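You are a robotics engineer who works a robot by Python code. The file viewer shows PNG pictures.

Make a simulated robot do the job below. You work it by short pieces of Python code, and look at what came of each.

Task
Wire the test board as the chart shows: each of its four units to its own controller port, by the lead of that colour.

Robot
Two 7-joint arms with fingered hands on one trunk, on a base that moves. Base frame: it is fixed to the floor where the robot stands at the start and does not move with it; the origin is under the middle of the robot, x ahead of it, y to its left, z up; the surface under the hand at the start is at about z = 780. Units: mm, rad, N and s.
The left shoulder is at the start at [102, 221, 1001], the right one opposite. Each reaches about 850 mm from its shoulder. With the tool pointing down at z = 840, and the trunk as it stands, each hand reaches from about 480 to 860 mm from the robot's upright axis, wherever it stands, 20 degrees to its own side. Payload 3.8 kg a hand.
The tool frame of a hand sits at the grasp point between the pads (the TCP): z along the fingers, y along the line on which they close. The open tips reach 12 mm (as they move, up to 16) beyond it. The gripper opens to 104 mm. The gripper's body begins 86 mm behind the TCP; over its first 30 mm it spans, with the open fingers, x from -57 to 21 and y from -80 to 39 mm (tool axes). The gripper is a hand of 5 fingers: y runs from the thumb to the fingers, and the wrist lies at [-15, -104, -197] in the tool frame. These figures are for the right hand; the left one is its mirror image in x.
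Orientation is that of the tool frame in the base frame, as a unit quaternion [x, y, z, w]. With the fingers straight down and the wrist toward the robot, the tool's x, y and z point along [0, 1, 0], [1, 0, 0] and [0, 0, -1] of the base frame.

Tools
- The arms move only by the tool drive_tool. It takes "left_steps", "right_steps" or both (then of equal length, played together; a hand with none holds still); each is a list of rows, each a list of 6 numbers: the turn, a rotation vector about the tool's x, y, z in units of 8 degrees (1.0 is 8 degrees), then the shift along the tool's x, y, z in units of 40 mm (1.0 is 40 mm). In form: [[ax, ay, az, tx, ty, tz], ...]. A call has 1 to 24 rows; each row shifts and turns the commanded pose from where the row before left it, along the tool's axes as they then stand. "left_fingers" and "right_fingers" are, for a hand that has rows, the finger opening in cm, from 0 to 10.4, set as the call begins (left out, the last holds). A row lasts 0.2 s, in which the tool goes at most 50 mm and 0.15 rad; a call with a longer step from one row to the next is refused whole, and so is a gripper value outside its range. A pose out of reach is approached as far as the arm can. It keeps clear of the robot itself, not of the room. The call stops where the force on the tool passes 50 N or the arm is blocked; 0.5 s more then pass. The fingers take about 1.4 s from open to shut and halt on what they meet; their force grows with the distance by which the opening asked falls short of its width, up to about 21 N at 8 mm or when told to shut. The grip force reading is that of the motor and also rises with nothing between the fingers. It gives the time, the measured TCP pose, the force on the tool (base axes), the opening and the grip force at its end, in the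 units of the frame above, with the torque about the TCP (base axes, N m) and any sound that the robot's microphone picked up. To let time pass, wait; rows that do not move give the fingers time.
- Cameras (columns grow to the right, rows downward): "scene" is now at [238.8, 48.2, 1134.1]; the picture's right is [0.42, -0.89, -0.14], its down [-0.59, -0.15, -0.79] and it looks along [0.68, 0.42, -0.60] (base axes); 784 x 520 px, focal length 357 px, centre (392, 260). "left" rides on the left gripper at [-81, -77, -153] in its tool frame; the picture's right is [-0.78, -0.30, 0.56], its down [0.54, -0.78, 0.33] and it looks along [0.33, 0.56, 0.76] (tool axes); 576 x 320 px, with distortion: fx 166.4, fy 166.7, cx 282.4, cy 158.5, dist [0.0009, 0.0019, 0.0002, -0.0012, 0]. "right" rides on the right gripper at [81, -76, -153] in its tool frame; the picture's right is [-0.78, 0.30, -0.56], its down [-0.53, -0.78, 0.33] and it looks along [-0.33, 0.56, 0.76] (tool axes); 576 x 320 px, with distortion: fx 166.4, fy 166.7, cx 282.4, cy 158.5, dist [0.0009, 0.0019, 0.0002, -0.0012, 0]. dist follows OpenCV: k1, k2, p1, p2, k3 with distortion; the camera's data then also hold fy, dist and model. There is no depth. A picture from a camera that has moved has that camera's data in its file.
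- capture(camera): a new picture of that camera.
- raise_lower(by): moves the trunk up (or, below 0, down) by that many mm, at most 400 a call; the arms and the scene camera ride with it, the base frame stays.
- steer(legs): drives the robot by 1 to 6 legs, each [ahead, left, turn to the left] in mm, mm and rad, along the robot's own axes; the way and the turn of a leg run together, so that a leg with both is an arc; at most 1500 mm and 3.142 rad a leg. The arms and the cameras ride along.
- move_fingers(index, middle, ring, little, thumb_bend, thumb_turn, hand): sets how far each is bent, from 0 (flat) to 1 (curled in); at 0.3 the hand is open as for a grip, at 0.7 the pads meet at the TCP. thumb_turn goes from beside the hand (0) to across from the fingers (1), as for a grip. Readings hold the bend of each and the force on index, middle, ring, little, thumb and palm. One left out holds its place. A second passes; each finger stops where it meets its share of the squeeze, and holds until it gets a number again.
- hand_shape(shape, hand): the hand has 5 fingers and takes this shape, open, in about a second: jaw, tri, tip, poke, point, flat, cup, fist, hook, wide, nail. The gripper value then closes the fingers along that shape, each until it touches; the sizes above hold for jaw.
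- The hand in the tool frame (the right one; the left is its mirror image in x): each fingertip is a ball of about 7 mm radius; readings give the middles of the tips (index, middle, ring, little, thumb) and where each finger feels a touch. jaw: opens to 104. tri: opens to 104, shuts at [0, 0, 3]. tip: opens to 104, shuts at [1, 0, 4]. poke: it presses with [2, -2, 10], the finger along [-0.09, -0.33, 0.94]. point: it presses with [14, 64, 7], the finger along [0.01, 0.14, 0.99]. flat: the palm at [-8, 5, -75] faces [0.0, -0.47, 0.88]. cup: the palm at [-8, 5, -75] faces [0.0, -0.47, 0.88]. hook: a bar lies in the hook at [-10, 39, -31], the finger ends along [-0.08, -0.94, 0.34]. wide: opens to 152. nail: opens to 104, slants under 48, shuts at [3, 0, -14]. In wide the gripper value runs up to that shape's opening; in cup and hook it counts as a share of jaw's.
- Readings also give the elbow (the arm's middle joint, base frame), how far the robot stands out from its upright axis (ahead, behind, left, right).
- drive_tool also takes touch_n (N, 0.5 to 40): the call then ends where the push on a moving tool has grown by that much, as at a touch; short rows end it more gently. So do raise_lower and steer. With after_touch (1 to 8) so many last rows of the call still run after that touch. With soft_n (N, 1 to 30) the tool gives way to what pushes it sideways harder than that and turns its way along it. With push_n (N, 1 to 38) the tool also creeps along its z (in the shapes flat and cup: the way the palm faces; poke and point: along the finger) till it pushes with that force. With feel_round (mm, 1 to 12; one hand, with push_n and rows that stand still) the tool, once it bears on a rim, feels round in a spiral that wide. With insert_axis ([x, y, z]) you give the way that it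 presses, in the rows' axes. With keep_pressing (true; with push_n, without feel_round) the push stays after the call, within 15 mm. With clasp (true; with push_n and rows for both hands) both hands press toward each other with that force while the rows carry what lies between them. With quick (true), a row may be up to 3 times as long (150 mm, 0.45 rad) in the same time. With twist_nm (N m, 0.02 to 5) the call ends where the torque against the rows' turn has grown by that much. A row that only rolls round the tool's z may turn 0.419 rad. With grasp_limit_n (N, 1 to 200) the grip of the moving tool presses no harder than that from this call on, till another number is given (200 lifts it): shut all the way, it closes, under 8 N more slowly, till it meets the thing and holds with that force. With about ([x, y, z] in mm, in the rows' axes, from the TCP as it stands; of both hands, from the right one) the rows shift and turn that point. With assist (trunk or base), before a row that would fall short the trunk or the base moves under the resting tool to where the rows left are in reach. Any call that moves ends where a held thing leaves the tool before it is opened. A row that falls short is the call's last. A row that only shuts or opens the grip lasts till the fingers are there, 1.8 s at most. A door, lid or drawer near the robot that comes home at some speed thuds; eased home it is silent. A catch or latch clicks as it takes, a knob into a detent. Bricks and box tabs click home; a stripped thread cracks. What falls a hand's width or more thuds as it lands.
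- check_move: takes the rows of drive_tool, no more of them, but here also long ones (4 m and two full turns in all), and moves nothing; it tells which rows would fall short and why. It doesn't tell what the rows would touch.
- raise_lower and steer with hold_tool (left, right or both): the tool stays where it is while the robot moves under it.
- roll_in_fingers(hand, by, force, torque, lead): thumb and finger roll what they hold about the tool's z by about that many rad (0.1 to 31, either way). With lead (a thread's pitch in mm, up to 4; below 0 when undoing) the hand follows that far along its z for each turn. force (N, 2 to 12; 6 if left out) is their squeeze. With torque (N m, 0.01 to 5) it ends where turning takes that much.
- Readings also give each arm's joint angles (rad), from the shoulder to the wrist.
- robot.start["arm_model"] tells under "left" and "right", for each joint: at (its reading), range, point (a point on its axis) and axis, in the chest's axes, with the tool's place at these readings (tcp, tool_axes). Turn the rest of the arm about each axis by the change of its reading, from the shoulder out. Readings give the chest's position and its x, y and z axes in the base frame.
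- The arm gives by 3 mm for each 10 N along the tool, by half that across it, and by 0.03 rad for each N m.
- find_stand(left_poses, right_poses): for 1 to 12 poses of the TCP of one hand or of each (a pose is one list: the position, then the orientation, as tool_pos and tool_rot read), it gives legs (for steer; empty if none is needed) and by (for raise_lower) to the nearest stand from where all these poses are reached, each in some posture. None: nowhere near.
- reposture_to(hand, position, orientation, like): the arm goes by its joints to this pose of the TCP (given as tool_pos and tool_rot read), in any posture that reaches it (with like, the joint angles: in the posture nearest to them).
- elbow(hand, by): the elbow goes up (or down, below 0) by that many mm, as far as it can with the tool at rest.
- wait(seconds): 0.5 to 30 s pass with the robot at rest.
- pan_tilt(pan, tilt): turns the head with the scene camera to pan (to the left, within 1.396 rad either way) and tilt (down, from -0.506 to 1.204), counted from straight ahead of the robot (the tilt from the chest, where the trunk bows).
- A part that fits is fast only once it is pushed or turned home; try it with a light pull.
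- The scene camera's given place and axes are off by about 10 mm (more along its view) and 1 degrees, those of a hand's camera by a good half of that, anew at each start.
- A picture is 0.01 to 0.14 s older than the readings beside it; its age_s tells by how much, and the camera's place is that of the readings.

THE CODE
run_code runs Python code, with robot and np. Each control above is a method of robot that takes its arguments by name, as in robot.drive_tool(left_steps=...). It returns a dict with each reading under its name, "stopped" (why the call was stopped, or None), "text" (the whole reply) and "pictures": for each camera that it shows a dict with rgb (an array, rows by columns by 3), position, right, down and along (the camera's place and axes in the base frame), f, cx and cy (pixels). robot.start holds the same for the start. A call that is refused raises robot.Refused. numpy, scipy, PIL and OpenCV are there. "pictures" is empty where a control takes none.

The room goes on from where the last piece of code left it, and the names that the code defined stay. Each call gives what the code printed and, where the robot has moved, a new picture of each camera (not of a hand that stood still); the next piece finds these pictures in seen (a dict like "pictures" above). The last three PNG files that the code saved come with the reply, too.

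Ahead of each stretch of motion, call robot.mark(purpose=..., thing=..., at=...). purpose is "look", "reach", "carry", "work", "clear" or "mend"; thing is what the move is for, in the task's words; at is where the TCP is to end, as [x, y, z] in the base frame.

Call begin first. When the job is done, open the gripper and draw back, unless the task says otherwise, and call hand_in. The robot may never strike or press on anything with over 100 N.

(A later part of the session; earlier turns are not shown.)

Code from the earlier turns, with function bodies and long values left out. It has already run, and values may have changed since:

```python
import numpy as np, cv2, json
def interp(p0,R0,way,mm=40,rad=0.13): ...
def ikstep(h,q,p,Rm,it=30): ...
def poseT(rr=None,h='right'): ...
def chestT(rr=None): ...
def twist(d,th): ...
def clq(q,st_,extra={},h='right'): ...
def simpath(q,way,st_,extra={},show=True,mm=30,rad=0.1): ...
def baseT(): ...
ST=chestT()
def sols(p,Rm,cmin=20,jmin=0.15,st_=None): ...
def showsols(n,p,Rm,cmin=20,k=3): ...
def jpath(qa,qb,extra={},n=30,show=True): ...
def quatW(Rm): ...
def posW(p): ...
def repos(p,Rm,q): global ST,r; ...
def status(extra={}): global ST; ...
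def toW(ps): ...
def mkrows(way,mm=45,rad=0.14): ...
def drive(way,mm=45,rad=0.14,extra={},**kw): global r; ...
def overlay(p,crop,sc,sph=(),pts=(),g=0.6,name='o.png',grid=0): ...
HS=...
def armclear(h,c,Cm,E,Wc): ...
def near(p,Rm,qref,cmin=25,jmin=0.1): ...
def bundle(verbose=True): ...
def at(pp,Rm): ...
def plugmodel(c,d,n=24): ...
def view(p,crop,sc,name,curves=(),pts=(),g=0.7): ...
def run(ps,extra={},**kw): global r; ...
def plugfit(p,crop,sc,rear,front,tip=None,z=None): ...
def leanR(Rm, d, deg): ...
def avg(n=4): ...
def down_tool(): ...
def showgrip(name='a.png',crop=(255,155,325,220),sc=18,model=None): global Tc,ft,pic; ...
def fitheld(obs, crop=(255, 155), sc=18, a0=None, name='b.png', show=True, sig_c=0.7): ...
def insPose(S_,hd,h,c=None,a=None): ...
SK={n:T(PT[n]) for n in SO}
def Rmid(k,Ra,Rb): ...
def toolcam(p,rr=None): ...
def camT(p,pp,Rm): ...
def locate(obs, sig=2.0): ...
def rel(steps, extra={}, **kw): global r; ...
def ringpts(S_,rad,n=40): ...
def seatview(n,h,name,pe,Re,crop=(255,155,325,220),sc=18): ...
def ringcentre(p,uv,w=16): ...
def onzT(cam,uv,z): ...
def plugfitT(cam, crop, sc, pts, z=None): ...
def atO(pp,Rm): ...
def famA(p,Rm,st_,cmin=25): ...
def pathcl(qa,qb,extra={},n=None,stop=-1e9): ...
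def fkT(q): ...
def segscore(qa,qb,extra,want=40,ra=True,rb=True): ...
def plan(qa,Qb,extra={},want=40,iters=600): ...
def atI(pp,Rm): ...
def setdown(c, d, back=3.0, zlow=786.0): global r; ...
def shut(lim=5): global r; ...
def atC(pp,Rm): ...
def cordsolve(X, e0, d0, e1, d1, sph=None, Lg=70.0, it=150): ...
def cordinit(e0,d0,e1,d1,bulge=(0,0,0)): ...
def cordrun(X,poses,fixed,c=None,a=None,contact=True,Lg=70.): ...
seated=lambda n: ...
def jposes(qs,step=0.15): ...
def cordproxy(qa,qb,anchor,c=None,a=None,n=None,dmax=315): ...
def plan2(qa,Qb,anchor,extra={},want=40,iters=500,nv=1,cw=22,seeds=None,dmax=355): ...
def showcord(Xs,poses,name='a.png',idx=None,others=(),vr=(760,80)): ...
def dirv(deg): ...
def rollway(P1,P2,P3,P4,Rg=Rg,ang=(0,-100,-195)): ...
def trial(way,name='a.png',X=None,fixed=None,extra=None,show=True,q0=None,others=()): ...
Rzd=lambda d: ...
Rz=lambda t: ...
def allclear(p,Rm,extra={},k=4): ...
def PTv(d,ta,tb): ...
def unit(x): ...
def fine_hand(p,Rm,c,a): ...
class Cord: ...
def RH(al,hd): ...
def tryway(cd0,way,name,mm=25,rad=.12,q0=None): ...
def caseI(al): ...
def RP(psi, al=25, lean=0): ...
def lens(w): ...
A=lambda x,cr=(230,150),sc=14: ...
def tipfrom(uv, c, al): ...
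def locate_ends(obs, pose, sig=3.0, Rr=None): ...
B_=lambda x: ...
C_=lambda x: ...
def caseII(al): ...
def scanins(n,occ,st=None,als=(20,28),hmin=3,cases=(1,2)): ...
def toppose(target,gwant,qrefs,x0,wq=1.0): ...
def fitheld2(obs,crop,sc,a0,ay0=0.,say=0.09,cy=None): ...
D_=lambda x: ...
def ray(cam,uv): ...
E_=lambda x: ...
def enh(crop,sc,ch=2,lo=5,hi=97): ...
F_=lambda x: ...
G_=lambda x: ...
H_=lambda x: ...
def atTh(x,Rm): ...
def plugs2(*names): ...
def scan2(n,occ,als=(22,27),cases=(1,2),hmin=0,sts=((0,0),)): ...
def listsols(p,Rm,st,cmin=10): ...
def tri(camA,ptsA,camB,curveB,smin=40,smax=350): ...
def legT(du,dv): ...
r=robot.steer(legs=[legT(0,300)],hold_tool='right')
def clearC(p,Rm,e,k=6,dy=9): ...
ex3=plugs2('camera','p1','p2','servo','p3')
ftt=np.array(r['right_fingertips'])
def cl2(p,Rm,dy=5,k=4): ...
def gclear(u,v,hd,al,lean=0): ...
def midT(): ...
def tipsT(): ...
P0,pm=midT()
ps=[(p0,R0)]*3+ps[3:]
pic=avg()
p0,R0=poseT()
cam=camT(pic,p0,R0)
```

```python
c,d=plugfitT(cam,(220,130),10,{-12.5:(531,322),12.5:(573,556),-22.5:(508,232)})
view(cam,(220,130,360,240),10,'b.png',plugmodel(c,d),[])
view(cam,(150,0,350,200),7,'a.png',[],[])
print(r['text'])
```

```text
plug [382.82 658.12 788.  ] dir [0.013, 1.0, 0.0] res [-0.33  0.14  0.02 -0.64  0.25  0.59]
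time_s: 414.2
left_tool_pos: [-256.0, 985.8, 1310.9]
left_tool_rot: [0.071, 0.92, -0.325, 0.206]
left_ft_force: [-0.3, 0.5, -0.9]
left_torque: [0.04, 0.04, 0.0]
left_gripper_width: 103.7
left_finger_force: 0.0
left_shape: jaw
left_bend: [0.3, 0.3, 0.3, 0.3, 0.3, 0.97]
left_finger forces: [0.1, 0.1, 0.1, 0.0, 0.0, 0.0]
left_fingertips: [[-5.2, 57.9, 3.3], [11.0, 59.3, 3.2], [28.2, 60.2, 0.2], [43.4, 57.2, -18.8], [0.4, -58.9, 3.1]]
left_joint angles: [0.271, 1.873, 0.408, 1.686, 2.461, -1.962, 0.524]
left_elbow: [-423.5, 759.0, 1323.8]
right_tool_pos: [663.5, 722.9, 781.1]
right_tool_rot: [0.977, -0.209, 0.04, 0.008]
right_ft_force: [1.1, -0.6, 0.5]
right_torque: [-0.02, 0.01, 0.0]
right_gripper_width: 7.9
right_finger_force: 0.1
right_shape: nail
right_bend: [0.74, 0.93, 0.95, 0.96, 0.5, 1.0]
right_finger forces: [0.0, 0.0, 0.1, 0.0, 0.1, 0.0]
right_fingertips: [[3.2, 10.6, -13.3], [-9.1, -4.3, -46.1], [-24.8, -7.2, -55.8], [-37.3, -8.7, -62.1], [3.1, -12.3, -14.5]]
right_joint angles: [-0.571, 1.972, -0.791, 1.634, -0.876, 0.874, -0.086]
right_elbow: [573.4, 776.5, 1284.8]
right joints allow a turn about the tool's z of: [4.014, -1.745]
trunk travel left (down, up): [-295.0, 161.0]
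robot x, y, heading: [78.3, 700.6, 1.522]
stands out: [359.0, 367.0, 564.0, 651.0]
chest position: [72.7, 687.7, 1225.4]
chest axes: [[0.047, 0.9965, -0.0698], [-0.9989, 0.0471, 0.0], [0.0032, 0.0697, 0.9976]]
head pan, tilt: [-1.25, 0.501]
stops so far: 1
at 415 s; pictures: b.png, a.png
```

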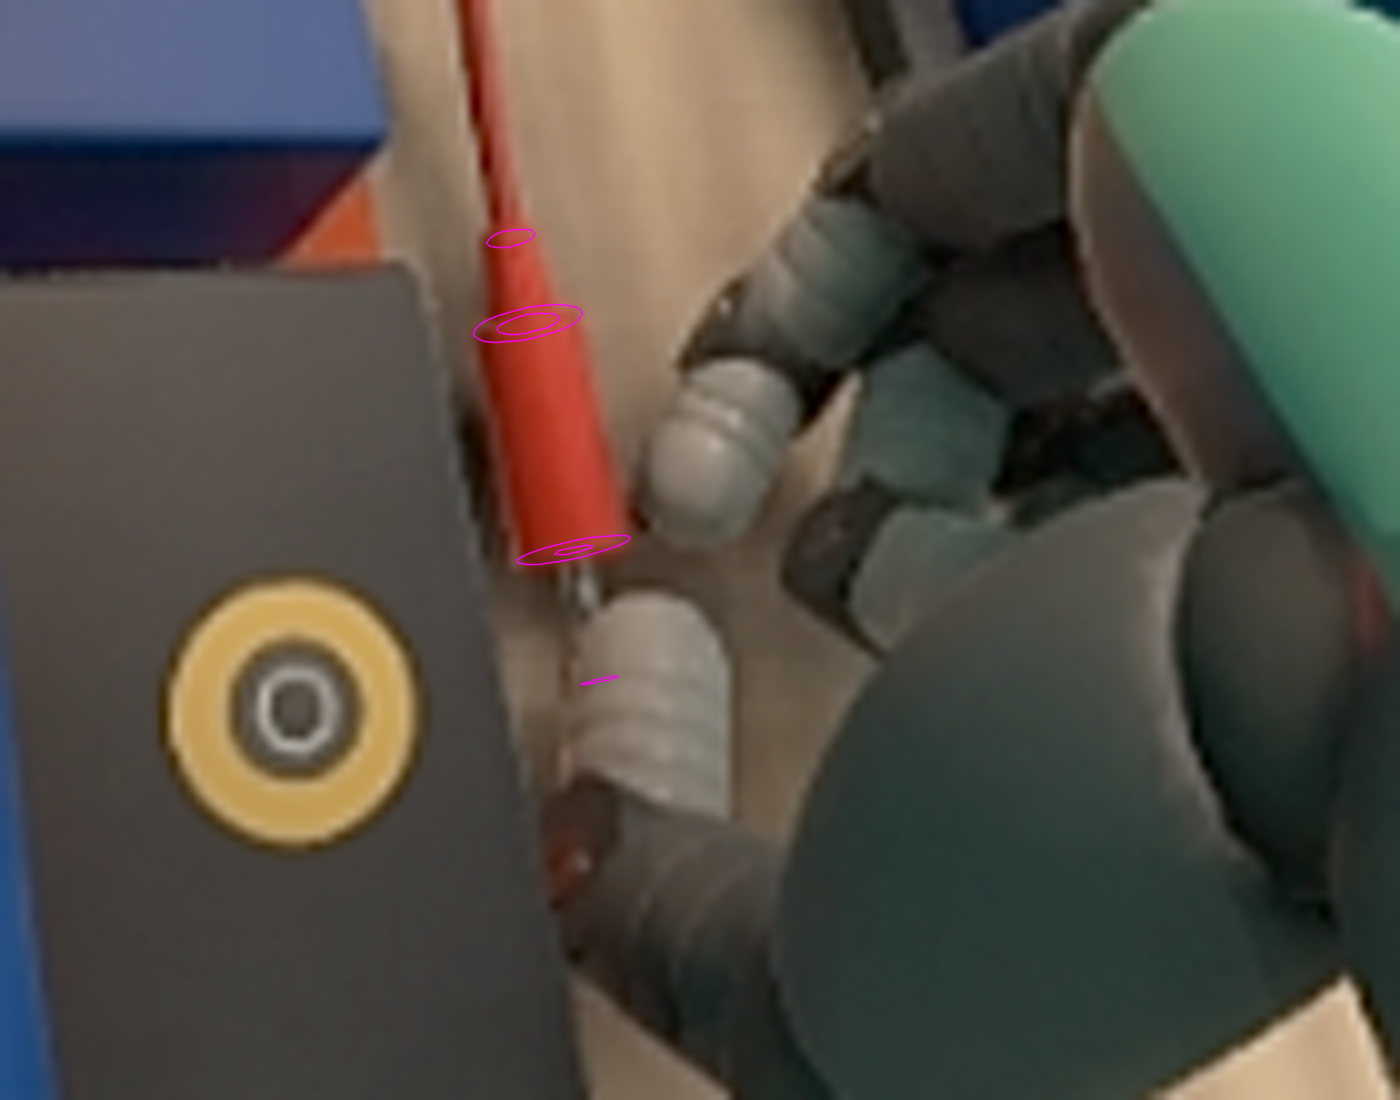

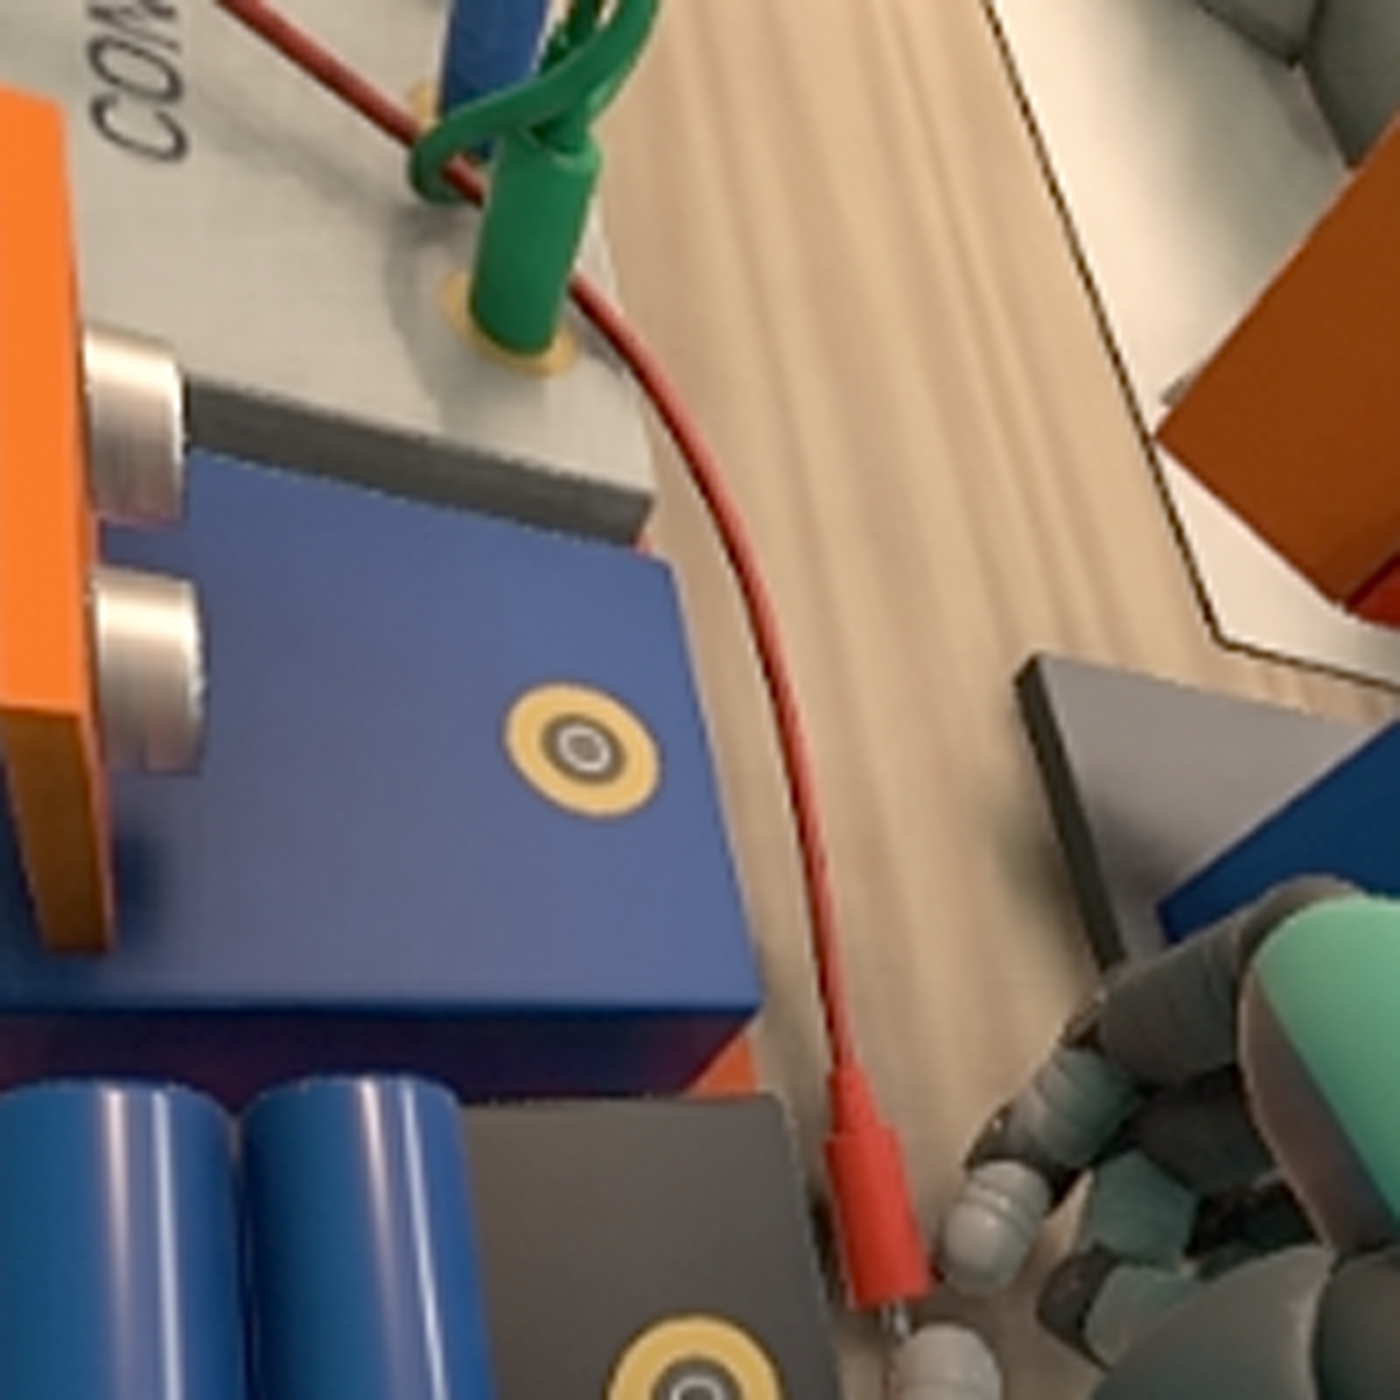

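```python
import linecache
ks=[k for k in linecache.cache if not k.endswith('.py')];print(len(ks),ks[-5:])
tot=0
for k in ks[-30:-5]:
    s=''.join(linecache.cache[k][2])
    if any(w in s for w in('run(','rel(','drive_tool','steer(','move_fingers','plugfitT')):
        print('#####',k);print(s[:900]);tot+=1
```

```text
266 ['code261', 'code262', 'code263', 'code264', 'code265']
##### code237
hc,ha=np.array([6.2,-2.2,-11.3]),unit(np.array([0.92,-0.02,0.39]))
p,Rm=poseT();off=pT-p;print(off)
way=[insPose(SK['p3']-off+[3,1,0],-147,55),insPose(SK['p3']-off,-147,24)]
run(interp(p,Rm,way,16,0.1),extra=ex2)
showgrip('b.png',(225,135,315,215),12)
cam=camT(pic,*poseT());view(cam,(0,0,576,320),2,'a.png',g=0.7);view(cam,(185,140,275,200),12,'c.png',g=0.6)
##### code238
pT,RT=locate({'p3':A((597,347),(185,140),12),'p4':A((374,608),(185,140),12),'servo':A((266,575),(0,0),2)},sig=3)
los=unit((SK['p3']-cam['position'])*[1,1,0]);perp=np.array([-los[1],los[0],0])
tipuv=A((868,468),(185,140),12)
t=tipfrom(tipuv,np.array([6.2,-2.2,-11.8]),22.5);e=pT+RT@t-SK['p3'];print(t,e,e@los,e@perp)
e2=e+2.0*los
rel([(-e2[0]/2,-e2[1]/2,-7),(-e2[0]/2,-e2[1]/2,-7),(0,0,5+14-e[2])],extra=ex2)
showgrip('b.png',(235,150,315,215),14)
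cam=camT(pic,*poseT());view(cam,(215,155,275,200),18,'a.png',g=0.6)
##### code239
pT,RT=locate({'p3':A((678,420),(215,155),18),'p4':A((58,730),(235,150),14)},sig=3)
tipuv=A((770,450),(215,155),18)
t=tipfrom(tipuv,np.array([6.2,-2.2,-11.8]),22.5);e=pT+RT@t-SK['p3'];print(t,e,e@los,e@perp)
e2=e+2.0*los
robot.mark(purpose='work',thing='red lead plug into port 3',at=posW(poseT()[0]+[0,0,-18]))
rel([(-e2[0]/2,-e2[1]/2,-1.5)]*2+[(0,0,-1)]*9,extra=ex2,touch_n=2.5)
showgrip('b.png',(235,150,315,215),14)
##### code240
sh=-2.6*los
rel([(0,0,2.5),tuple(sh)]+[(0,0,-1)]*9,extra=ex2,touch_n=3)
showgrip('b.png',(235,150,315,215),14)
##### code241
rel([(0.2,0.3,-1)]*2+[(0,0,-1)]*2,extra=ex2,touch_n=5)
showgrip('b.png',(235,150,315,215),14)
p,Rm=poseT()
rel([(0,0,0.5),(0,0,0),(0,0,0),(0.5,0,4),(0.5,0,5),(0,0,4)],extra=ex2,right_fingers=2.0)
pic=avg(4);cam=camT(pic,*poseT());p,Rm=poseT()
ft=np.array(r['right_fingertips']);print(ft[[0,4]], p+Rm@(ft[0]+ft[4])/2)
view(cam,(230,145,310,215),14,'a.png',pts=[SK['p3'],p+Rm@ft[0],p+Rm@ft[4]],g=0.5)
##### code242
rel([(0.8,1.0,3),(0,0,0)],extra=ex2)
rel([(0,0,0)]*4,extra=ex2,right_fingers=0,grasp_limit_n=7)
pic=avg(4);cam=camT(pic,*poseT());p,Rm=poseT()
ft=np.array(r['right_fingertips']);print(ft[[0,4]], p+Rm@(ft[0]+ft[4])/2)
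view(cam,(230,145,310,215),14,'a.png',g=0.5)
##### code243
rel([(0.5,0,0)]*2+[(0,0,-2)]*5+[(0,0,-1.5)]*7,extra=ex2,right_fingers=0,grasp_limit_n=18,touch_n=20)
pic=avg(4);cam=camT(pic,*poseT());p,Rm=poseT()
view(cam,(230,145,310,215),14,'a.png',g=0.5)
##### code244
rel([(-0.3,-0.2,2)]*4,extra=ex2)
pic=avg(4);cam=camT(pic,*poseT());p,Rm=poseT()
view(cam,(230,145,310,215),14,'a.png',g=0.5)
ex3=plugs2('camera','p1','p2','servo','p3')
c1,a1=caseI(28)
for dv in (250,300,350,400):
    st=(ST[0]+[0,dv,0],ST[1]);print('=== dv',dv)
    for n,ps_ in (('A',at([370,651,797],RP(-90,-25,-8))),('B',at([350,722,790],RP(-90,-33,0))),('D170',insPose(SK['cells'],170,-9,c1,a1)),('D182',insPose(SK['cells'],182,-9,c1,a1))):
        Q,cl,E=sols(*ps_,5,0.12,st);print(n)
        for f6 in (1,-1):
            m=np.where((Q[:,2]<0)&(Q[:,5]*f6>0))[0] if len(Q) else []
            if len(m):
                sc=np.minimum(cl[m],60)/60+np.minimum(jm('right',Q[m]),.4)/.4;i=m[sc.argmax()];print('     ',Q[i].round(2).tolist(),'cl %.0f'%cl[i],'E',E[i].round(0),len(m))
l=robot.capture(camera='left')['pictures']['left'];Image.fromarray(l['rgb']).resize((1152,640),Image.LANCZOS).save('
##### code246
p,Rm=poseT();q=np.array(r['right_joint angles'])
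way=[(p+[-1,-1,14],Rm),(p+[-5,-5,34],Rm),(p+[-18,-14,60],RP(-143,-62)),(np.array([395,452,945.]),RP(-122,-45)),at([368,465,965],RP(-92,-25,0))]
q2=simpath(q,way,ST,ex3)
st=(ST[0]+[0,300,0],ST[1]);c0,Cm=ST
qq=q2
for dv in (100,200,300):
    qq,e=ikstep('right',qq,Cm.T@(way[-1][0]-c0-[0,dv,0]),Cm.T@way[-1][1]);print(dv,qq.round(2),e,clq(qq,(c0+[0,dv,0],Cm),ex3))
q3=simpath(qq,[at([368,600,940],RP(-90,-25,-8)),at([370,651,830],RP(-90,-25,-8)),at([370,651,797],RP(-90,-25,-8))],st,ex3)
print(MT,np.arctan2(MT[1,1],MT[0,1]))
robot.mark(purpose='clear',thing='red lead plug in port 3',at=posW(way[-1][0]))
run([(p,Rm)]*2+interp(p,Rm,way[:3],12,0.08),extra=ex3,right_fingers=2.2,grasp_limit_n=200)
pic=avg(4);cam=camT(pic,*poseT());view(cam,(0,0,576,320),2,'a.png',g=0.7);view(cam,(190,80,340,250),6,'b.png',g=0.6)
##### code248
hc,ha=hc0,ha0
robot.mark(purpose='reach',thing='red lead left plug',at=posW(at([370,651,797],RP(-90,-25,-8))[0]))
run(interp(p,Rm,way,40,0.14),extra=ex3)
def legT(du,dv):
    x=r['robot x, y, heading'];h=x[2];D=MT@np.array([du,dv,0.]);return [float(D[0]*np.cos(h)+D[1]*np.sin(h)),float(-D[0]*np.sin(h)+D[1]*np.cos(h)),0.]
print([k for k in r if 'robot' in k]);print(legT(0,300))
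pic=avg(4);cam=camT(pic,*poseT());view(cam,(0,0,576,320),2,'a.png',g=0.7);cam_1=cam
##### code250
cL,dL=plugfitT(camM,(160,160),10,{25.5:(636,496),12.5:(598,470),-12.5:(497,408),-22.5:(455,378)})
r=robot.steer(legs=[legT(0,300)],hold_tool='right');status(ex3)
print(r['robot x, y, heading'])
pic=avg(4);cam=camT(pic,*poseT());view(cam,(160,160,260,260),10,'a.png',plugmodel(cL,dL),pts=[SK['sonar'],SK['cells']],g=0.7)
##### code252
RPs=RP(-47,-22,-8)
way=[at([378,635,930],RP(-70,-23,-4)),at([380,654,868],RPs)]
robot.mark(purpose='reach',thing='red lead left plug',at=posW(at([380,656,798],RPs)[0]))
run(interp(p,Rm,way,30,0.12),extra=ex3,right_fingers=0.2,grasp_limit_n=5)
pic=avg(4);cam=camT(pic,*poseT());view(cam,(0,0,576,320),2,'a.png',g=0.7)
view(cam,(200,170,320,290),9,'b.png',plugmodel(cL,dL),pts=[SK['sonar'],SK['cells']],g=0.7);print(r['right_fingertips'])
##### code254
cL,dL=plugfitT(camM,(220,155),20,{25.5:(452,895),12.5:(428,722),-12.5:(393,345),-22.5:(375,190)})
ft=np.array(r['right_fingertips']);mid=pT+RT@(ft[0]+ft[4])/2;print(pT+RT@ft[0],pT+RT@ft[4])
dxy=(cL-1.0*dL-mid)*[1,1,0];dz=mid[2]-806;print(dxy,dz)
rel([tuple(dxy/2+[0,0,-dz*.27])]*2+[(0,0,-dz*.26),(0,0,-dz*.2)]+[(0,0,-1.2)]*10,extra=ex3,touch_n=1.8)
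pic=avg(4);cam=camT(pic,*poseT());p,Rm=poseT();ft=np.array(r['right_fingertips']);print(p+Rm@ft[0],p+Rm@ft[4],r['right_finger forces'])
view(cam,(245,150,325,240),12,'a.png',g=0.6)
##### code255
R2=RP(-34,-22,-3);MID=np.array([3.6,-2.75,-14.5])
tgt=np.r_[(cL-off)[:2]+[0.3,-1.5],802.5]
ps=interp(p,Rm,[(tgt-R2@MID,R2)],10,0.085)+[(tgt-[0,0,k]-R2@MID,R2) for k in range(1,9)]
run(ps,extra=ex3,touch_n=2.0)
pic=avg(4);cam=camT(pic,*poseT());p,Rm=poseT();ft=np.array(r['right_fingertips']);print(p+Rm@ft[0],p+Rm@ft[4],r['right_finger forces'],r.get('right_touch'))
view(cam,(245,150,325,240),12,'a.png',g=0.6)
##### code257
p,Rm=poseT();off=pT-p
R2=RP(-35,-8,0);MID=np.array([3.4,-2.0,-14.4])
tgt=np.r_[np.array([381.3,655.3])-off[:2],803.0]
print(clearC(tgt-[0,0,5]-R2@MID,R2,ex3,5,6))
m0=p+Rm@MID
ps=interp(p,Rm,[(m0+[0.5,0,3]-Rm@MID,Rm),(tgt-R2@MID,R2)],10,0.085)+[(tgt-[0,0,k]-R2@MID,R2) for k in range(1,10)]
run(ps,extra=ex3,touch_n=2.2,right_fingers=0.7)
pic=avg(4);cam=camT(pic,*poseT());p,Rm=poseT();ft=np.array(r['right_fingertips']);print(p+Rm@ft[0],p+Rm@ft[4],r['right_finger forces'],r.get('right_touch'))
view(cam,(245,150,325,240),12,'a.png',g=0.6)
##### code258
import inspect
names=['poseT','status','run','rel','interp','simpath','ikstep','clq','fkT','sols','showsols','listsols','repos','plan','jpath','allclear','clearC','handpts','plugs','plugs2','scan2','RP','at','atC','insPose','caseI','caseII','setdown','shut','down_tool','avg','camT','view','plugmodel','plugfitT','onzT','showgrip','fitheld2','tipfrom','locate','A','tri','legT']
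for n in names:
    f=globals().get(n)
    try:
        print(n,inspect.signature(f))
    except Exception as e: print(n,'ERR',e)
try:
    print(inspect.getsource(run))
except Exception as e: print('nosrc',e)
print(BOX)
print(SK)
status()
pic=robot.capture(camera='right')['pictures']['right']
at 415 s; pictures: none, as the robot has not moved
```

```python
def gc2(u,v,psi,al,lean,z=790.):
    Rm=RP(psi,al,lean);p,_=at(np.array([u,v,z]),Rm)
    c=[x for x in allclear(p,Rm,ex3,9) if x[1]!='table'];return c[0]
for al in(-27,-20,-10):
  for psi in(-105,-115,-125,-135):
    print('al',al,'psi',psi)
    for v in(650,660):
        row=[]
        for u in(368,362,356,350,344):
            b=max([(gc2(u,v,psi,al,l),l) for l in(-9,-6,-3,0,3)]);row.append('%d:%4.0f %-6s%2d l%d'%(u,b[0][0],b[0][1][:6],b[0][2],b[1]))
        print('   v',v,' | '.join(row))
```

```text
al -27 psi -105
   v 650 368:  -4 plate  3 l-9 | 362:  -5 scanbo 1 l0 | 356: -10 scanbo 1 l3 | 350: -10 scanbo 1 l3 | 344: -10 scanbo 1 l3
   v 660 368:  -4 plate  3 l-9 | 362:  -1 plate  3 l-9 | 356:  -2 scanba 0 l3 | 350:  -4 scanba 0 l3 | 344:  -8 scanbo 2 l3
al -27 psi -115
   v 650 368:  -4 plate  3 l-9 | 362:  -1 scanbo 1 l3 | 356:  -3 scanbo 1 l0 | 350:  -6 scanbo 2 l3 | 344: -12 scanbo 2 l3
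   v 660 368:  -4 plate  3 l-9 | 362:  -1 plate  3 l3 | 356:  -1 scanba 0 l3 | 350:  -6 scanbo 2 l3 | 344: -12 scanbo 2 l3
al -27 psi -125
   v 650 368:  -1 plate  3 l-9 | 362:   3 plate  3 l3 | 356:  -3 scanbo 2 l3 | 350:  -9 scanbo 2 l3 | 344: -13 scanbo 2 l3
   v 660 368:  -1 plate  3 l-9 | 362:   3 plate  3 l3 | 356:  -3 scanbo 2 l3 | 350:  -9 scanbo 2 l3 | 344: -13 scanbo13 l-9
al -27 psi -135
   v 650 368:   2 plate  3 l-6 | 362:   2 scanbo 2 l3 | 356:  -4 scanbo 2 l3 | 350: -10 scanbo 2 l3 | 344: -13 scanbo 2 l3
   v 660 368:   2 plate  3 l-9 | 362:   2 scanbo 2 l3 | 356:  -4 scanbo 2 l-9 | 350:  -6 scanbo 2 l-6 | 344:  -8 scanbo13 l-3
al -20 psi -105
   v 650 368:  -4 plate  3 l-9 | 362:  -5 scanbo 1 l0 | 356:  -9 scanbo 1 l-9 | 350:  -9 scanbo 1 l-6 | 344: -10 scanbo 1 l0
   v 660 368:  -4 plate  3 l-9 | 362:  -1 plate  3 l-9 | 356:  -2 scanba 0 l3 | 350:  -4 scanba 0 l3 | 344:  -6 scanbo 2 l3
al -20 psi -115
   v 650 368:  -4 plate  3 l-9 | 362:  -0 plate  3 l-6 | 356:  -2 scanba 0 l0 | 350:  -4 scanba 0 l3 | 344:  -9 scanbo 2 l3
   v 660 368:  -4 plate  3 l-9 | 362:  -0 plate  3 l-6 | 356:  -1 scanba 0 l3 | 350:  -4 scanba 0 l3 | 344:  -9 scanbo 2 l3
al -20 psi -125
   v 650 368:  -1 plate  3 l-9 | 362:   3 plate  3 l3 | 356:   1 scanbo 2 l3 | 350:  -5 scanbo 2 l3 | 344: -11 scanbo 2 l3
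   v 660 368:  -1 plate  3 l-9 | 362:   3 plate  3 l-3 | 356:   1 scanbo 2 l3 | 350:  -5 scanbo 2 l3 | 344:  -6 scanbo 2 l-9
al -20 psi -135
   v 650 368:   2 plate  3 l-9 | 362:   6 scanbo 2 l3 | 356:   0 scanbo 2 l3 | 350:  -6 scanbo 2 l3 | 344:  -9 scanbo 2 l-9
   v 660 368:   1 plate  3 l-3 | 362:   7 plate  3 l3 | 356:   2 scanbo 2 l3 | 350:  -2 wingB 17 l-6 | 344:  -2 wingB 17 l-6
al -10 psi -105
   v 650 368:  -4 plate  3 l-9 | 362:  -3 plate  3 l0 | 356:  -6 scanbo 1 l-9 | 350:  -7 scanbo 1 l0 | 344:  -7 scanbo 2 l0
   v 660 368:  -4 plate  3 l-9 | 362:  -1 plate  3 l-9 | 356:  -2 scanba 0 l3 | 350:  -4 scanba 0 l3 | 344:  -4 scanba 0 l3
al -10 psi -115
   v 650 368:  -3 plate  3 l-9 | 362:   1 plate  3 l-9 | 356:  -0 scanba 0 l3 | 350:  -4 scanba 0 l3 | 344:  -4 scanbo 2 l3
   v 660 368:  -3 plate  3 l-9 | 362:   1 plate  3 l-9 | 356:  -0 scanba 0 l3 | 350:  -4 scanba 0 l3 | 344:  -4 scanba 0 l3
al -10 psi -125
   v 650 368:  -1 plate  3 l-9 | 362:   3 plate  3 l-6 | 356:   2 scanba 0 l3 | 350:  -3 scanba 0 l3 | 344:  -5 scanbo 2 l3
   v 660 368:  -1 plate  3 l-9 | 362:   4 plate  3 l-9 | 356:   3 scanba 0 l3 | 350:  -1 scanba 0 l3 | 344:  -2 scanba 0 l3
al -10 psi -135
   v 650 368:   2 plate  3 l-9 | 362:   7 plate  3 l-3 | 356:   5 scanba 0 l3 | 350:  -0 scanba 0 l3 | 344:  -4 scanba 0 l3
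   v 660 368:   2 plate  3 l-9 | 362:   8 plate  3 l-9 | 356:   7 scanba 0 l-9 | 350:   3 scanba 0 l-6 | 344:   1 scanba 0 l-3
at 415 s; pictures: none, as the robot has not moved
```

```python
cL,dL=c,d
HS0=HS.copy()
HSO=np.vstack([HS0,[[5,52,3,7.5],[0,-53,3,7.]]]);HSO[0]=[5,56,-14,8];HSO[1]=[5,52,-42,10];HSO[3]=[0,-58,-17,8.5];HSO[4]=[0,-56,-57,11]
TH=np.array([0,-53,3.])
def atTH(X,Rm): return (np.array(X,float)-Rm@TH,Rm)
p0,R0=poseT();q=np.array(r['right_joint angles'])
HS=HS0
way0=[(p0+[-3,0,22],R0)]
q1=simpath(q,way0,ST,ex3)
HS=HSO
way1=[(np.array([368,672,850.]),RP(-60,3,0)),(np.array([360,668,850.]),RP(-100,0,2)),atTH([393,630,832],RP(-132,0,3))]
q2=simpath(q1,way1,ST,ex3)
way2=[atTH([393.5,630,791],RP(-132,0,3)),atTH([383,648,791],RP(-130,0,3)),atTH([371,675,791],RP(-120,-5,3)),atTH([360,702,791],RP(-105,-10,3))]
q3=simpath(q2,way2,ST,ex3)
for w in way1+way2: print([x for x in allclear(*w,ex3,6)])
HS=HS0
way3=[at([350,712,818],RP(-88,-27,0)),at([350,712,790],RP(-88,-27,0))]
q4=simpath(q3,way3,ST,ex3)
view(cam,(150,150,420,320),5,'a.png',[[np.array([u,v,782.]) for u,v in((250,690),(250,790),(400,790),(400,690),(250,690))],[np.array([403,v,792.]) for v in (560,728)],[np.array([412,v,821.]) for v in (560,720)]],[])
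```

```text
-> [372.87 676.5  803.1 ] q [-0.52, 2.05, -0.86, 1.7, -0.82, 0.86, -0.12] elbow [ 294.36  753.57 1306.85] arm 30 (end 30) hand 7 ('board', 3) err 0.0
   -> [368. 672. 850.] q [-0.31, 2.1, -1.09, 1.64, -0.44, 1.03, -0.15] elbow [ 285.19  735.59 1333.55] arm 28 (end 32) hand -4 ('board', 22) err 0.0
   -> [360. 668. 850.] q [-0.17, 2.0, -1.36, 1.48, 0.05, 1.19, -0.03] elbow [ 289.63  703.04 1314.74] arm 33 (end 80) hand -5 ('scanbody', 0) err 0.0
   -> [353.78 665.31 837.77] q [-0.09, 1.96, -1.58, 1.49, 0.48, 1.19, 0.09] elbow [ 290.09  686.36 1304.46] arm 81 (end 103) hand 12 ('board', 22) err 0.0
   -> [354.28 665.31 796.77] q [-0.09, 1.83, -1.56, 1.39, 0.47, 1.16, 0.1] elbow [ 296.75  679.37 1269.02] arm 78 (end 78) hand 1 ('table', 22) err 0.0
   -> [342.58 681.92 796.77] q [-0.08, 1.86, -1.52, 1.46, 0.43, 1.1, 0.11] elbow [ 295.78  682.15 1277.73] arm 80 (end 80) hand 1 ('table', 22) err 0.0
   -> [325.17 701.16 796.76] q [-0.06, 1.9, -1.48, 1.56, 0.36, 1.03, -0.03] elbow [ 293.78  683.92 1288.72] arm 83 (end 86) hand 1 ('table', 22) err 0.0
   -> [308.89 715.16 796.72] q [-0.06, 1.92, -1.42, 1.62, 0.21, 1.0, -0.16] elbow [ 293.07  686.1  1293.38] arm 86 (end 86) hand 1 ('table', 22) err 0.0
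[(5.6, 'scanbody', 0), (18.3, 'scanor', 0), (19.0, 'board', 22), (32.8, 'chart2', 20), (37.1, 'fcells', 22), (48.0, 'plate', 22)]
[(11.6, 'scanbody', 21), (17.2, 'board', 22), (37.0, 'fcells', 3), (42.0, 'scanor', 1), (46.2, 'plate', 22), (49.3, 'fsonar', 3)]
[(15.0, 'board', 22), (32.9, 'scanbody', 1), (34.2, 'plate', 22), (42.0, 'table', 22), (45.9, 'scanbase', 21), (50.9, 'scanor', 2)]
[(1.0, 'table', 22), (2.5, 'plate', 22), (5.5, 'board', 3), (17.8, 'scanbase', 21), (21.4, 'scanbody', 2), (39.0, 'wingB', 17)]
[(1.0, 'table', 22), (13.0, 'plate', 22), (15.9, 'board', 3), (27.9, 'scanbody', 2), (32.6, 'scanbase', 21), (35.8, 'wingB', 17)]
[(1.0, 'table', 22), (24.8, 'plate', 3), (27.0, 'wingB', 17), (28.1, 'board', 3), (33.8, 'scanbody', 5), (44.0, 'scanbase', 21)]
[(1.0, 'table', 22), (27.9, 'wingB', 17), (32.0, 'scanbody', 5), (33.8, 'plate', 3), (38.6, 'board', 3), (43.0, 'scanbase', 22)]
   -> [348.89 720.83 805.68] q [0.03, 1.85, -1.5, 1.42, 0.2, 1.19, -0.55] elbow [ 295.2   676.5  1274.32] arm 78 (end 78) hand 16 ('board', 3) err 0.0
   -> [348.89 720.83 777.68] q [0.02, 1.76, -1.49, 1.34, 0.19, 1.18, -0.55] elbow [ 298.35  674.79 1248.24] arm 50 (end 50) hand -1 ('table', 3) err 0.0
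at 415 s; pictures: a.png
```

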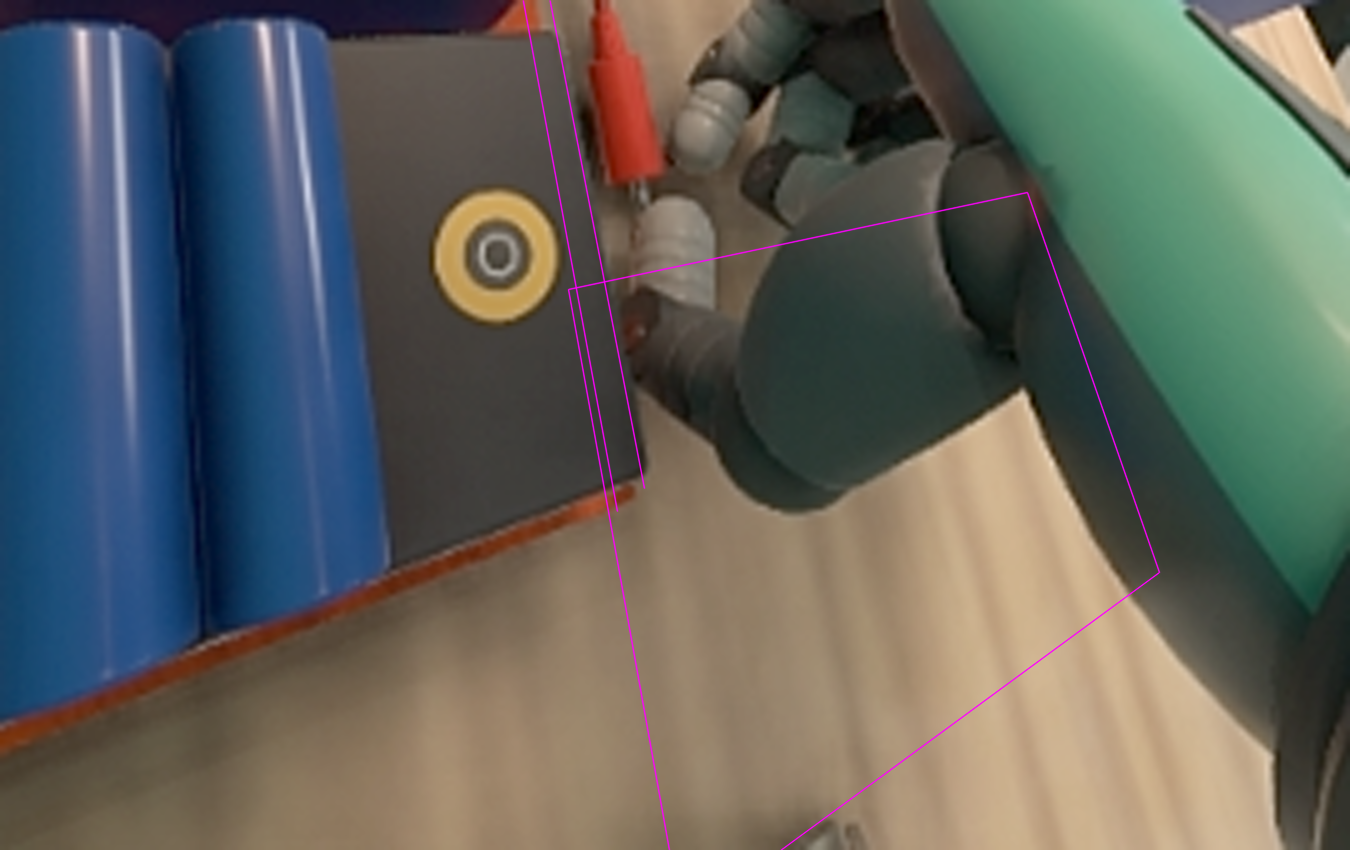

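```python
robot.mark(purpose='mend',thing='red lead plug, slid clear of the board with the thumb',at=posW(atTH([393.5,630,791],RP(-132,0,3))[0]))
p0,R0=poseT();q=np.array(r['right_joint angles'])
wayA=[(p0+[-3,0,22],R0),(np.array([366,674,835.]),RP(-65,3,0)),(np.array([360,672,845.]),RP(-112,0,2))]
HS=HS0;q1=simpath(q,wayA,ST,ex3)
run(interp(p0,R0,wayA,12,0.13),ex3)
HS=HSO
p0,R0=poseT()
wayB=[atTH([393,630,836],RP(-126,0,3)),atTH([392,630,822],RP(-132,0,3))]
run(interp(p0,R0,wayB,5,0.05),ex3,right_fingers=9.0);tipsT();print(r['right_fingertips'],r['right_bend'])
pic=avg();p0,R0=poseT();cam=camT(pic,p0,R0)
view(cam,(0,0,576,320),3,'a.png',[[np.array([403,v,792.]) for v in (560,640,728)],[np.array([412,v,821.]) for v in (560,640,720)]],list(SK.values()))
view(cam,(200,150,360,290),8,'b.png',plugmodel(cL,dL),[])
```

```text
-> [372.87 676.5  803.1 ] q [-0.52, 2.05, -0.86, 1.7, -0.82, 0.86, -0.12] elbow [ 294.36  753.57 1306.85] arm 30 (end 30) hand 7 ('board', 3) err 0.0
   -> [366. 674. 835.] q [-0.33, 2.05, -1.08, 1.59, -0.4, 1.04, -0.11] elbow [ 290.49  730.61 1319.18] arm 22 (end 26) hand 6 ('board', 3) err 0.0
   -> [360. 672. 845.] q [-0.16, 1.98, -1.41, 1.47, 0.21, 1.19, 0.03] elbow [ 290.56  698.87 1310.01] arm 29 (end 83) hand 3 ('scanbody', 1) err 0.0
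stop: None t 417.8 tcpT [359.02 674.16 844.2 ] z-axis [-0.03, 0.01, -1.0] F [ 0.37 -0.17  0.2 ] w 7.9 grip 0.1 [0.1, 0.1, 0.0, 0.1, 0.1, 0.0]
   q [-0.136, 1.986, -1.421, 1.468, 0.195, 1.194, 0.044] elbow [ 287.9   698.77 1310.5 ] armcl 82 hand 25 ('scanbody', 1) chest [-210.77  754.24 1225.4 ]
   ['stops so far: 1']
   pinch [359.39 671.52 859.16] err [-0.98  2.16 -0.8 ] rot 0.003
stop: None t 419.7 tcpT [354.   663.02 828.5 ] z-axis [-0.04, 0.03, -1.0] F [0.23 1.18 1.  ] w 88.8 grip 0.1 [0.0, 0.0, 0.1, 0.0, 0.0, 0.1]
   q [-0.08, 1.934, -1.587, 1.468, 0.471, 1.182, 0.093] elbow [ 289.26  687.4  1297.6 ] armcl 103 hand 12 ('board', 22) chest [-210.77  754.24 1225.4 ]
   ['stops so far: 1']
   pinch [353.64 660.34 843.45] err [ 1.22 -2.29  0.73] rot 0.007
   index [315.9  697.24 827.29] thumb [393.74 627.67 822.71] touch []
[[0.2, 51.1, 3.7], [-9.1, -4.3, -46.1], [-24.8, -7.2, -55.8], [-37.3, -8.7, -62.1], [-0.5, -53.4, 3.2]] [0.35, 0.93, 0.95, 0.96, 0.36, 0.98]
at 420 s; pictures: scene, right, a.png, b.png
```

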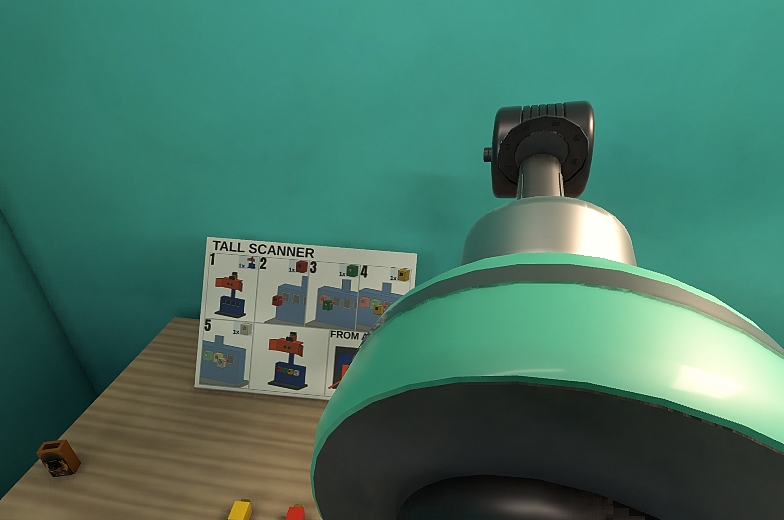

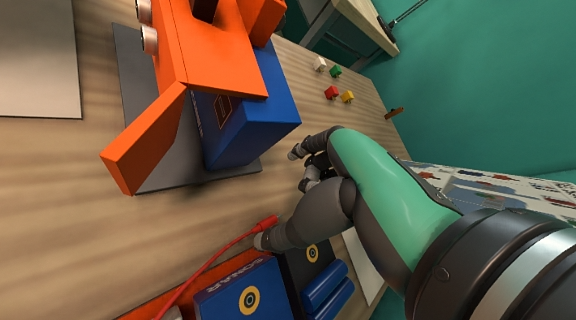

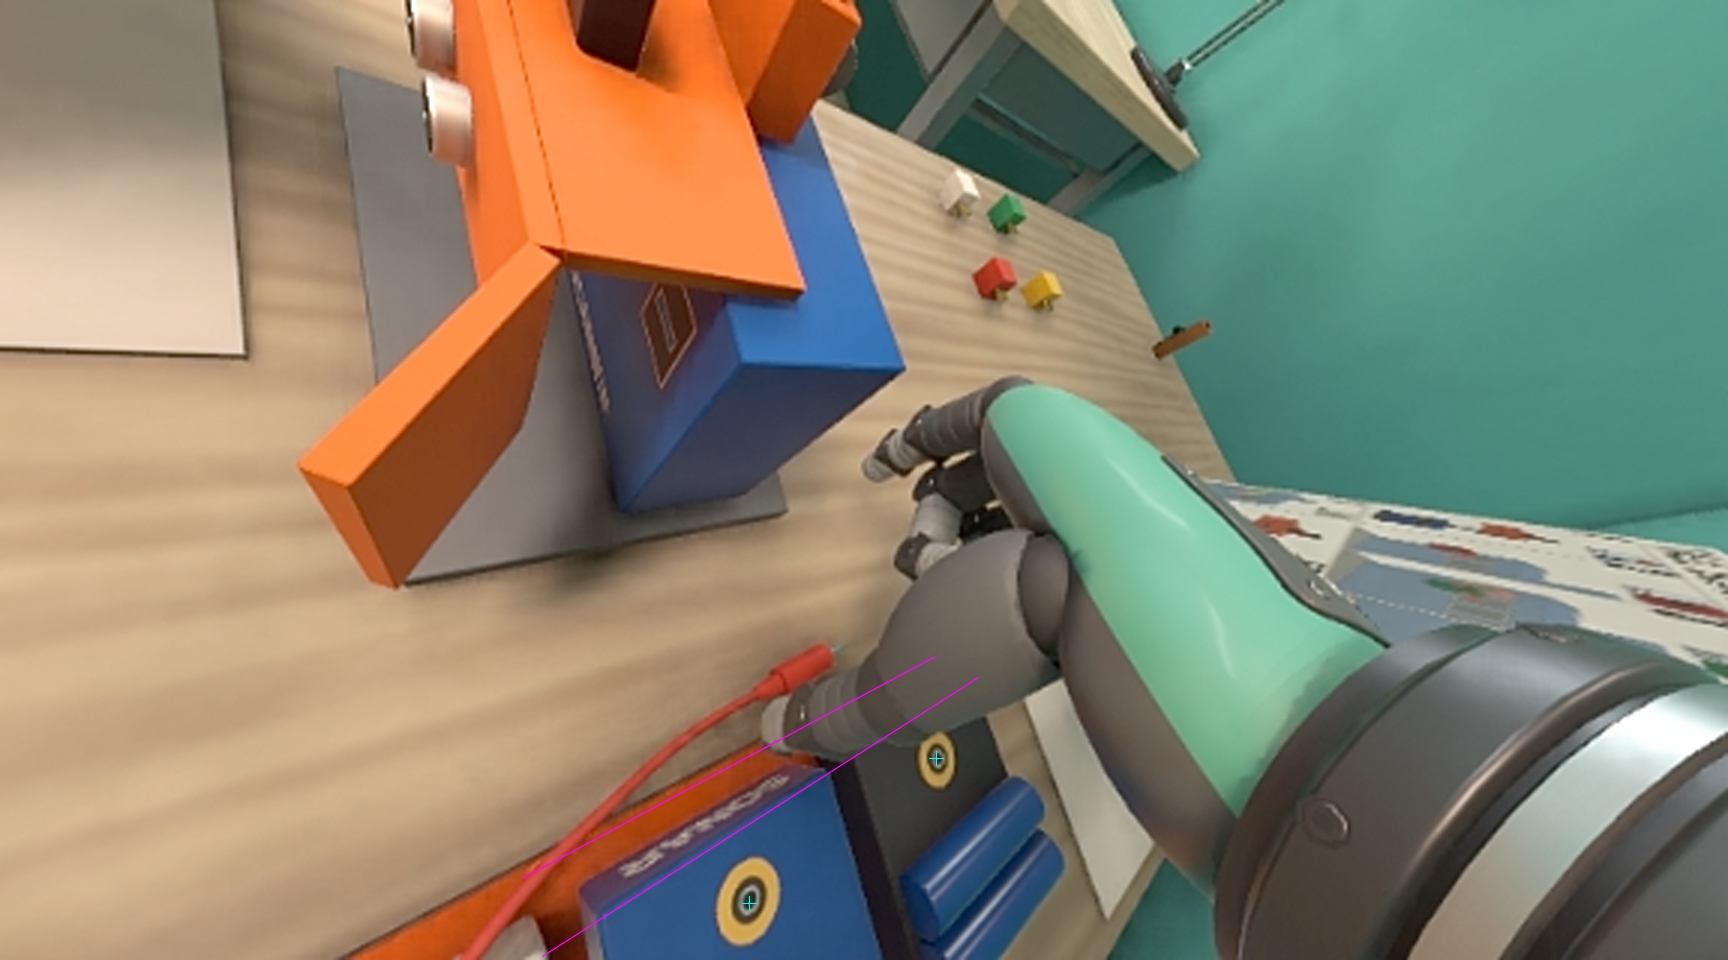

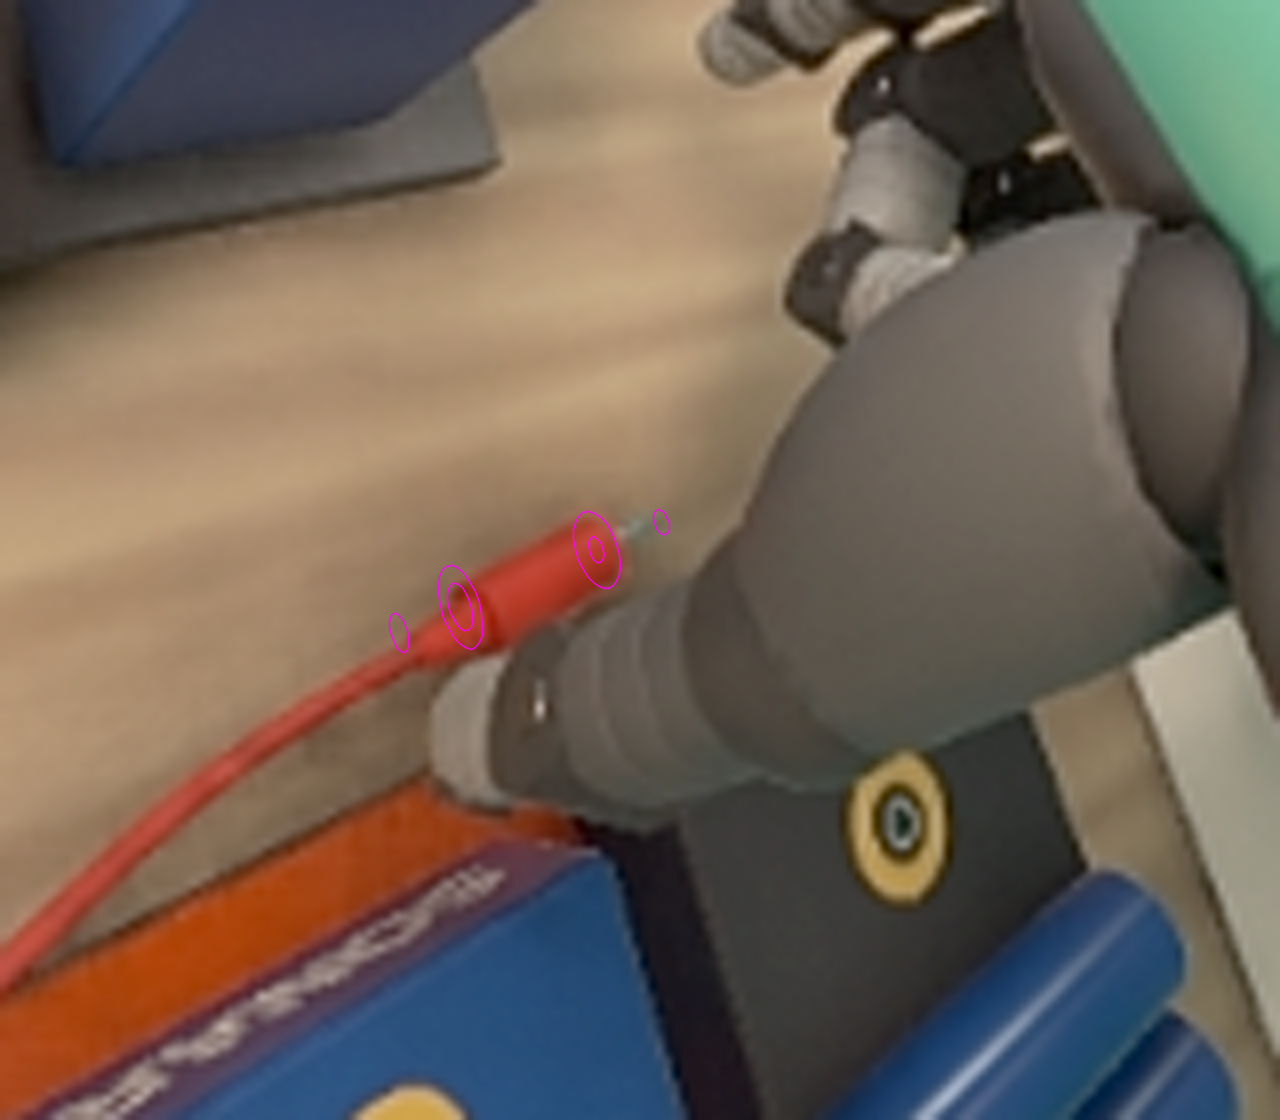

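```python
cL,dL=plugfitT(cam,(200,150),8,{-12.5:(478,617),12.5:(603,553),-22.5:(419,652)})
B=lambda x:np.array((200,150))+np.array(x)/8
for z in(788,792): print(z,[onzT(cam,B(x),z).round(1).tolist() for x in((30,972),(220,876),(425,776))])
for z in(788,792,796,800): print('cord',z,[onzT(cam,B(x),z).round(1).tolist() for x in((385,672),(330,698),(270,735),(200,785))])
p,Rm=poseT();th=p+Rm@np.array(r['right_fingertips'][4]);print(th)
view(cam,(230,200,290,260),20,'b.png',plugmodel(cL,dL),[th,np.r_[th[:2],791]])
```

```text
plug [384.6  660.06 788.  ] dir [-0.056, 0.998, 0.0] res [-0.23  0.36  0.51 -0.27 -0.2  -0.13]
788 [[400.2, 583.4, 788.0], [400.5, 605.3, 788.0], [401.2, 634.0, 788.0]]
792 [[399.3, 582.7, 792.0], [399.6, 604.1, 792.0], [400.3, 632.2, 792.0]]
cord 788 [[386.6, 632.2, 788.0], [386.7, 623.9, 788.0], [387.8, 615.1, 788.0], [389.7, 605.4, 788.0]]
cord 792 [[386.0, 630.5, 792.0], [386.1, 622.4, 792.0], [387.2, 613.8, 792.0], [389.1, 604.2, 792.0]]
cord 796 [[385.4, 628.8, 796.0], [385.5, 620.8, 796.0], [386.6, 612.4, 796.0], [388.4, 603.1, 796.0]]
cord 800 [[384.8, 627.1, 800.0], [384.9, 619.3, 800.0], [386.0, 611.0, 800.0], [387.8, 601.9, 800.0]]
[393.74 627.67 822.71]
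at 420 s; pictures: b.png
```

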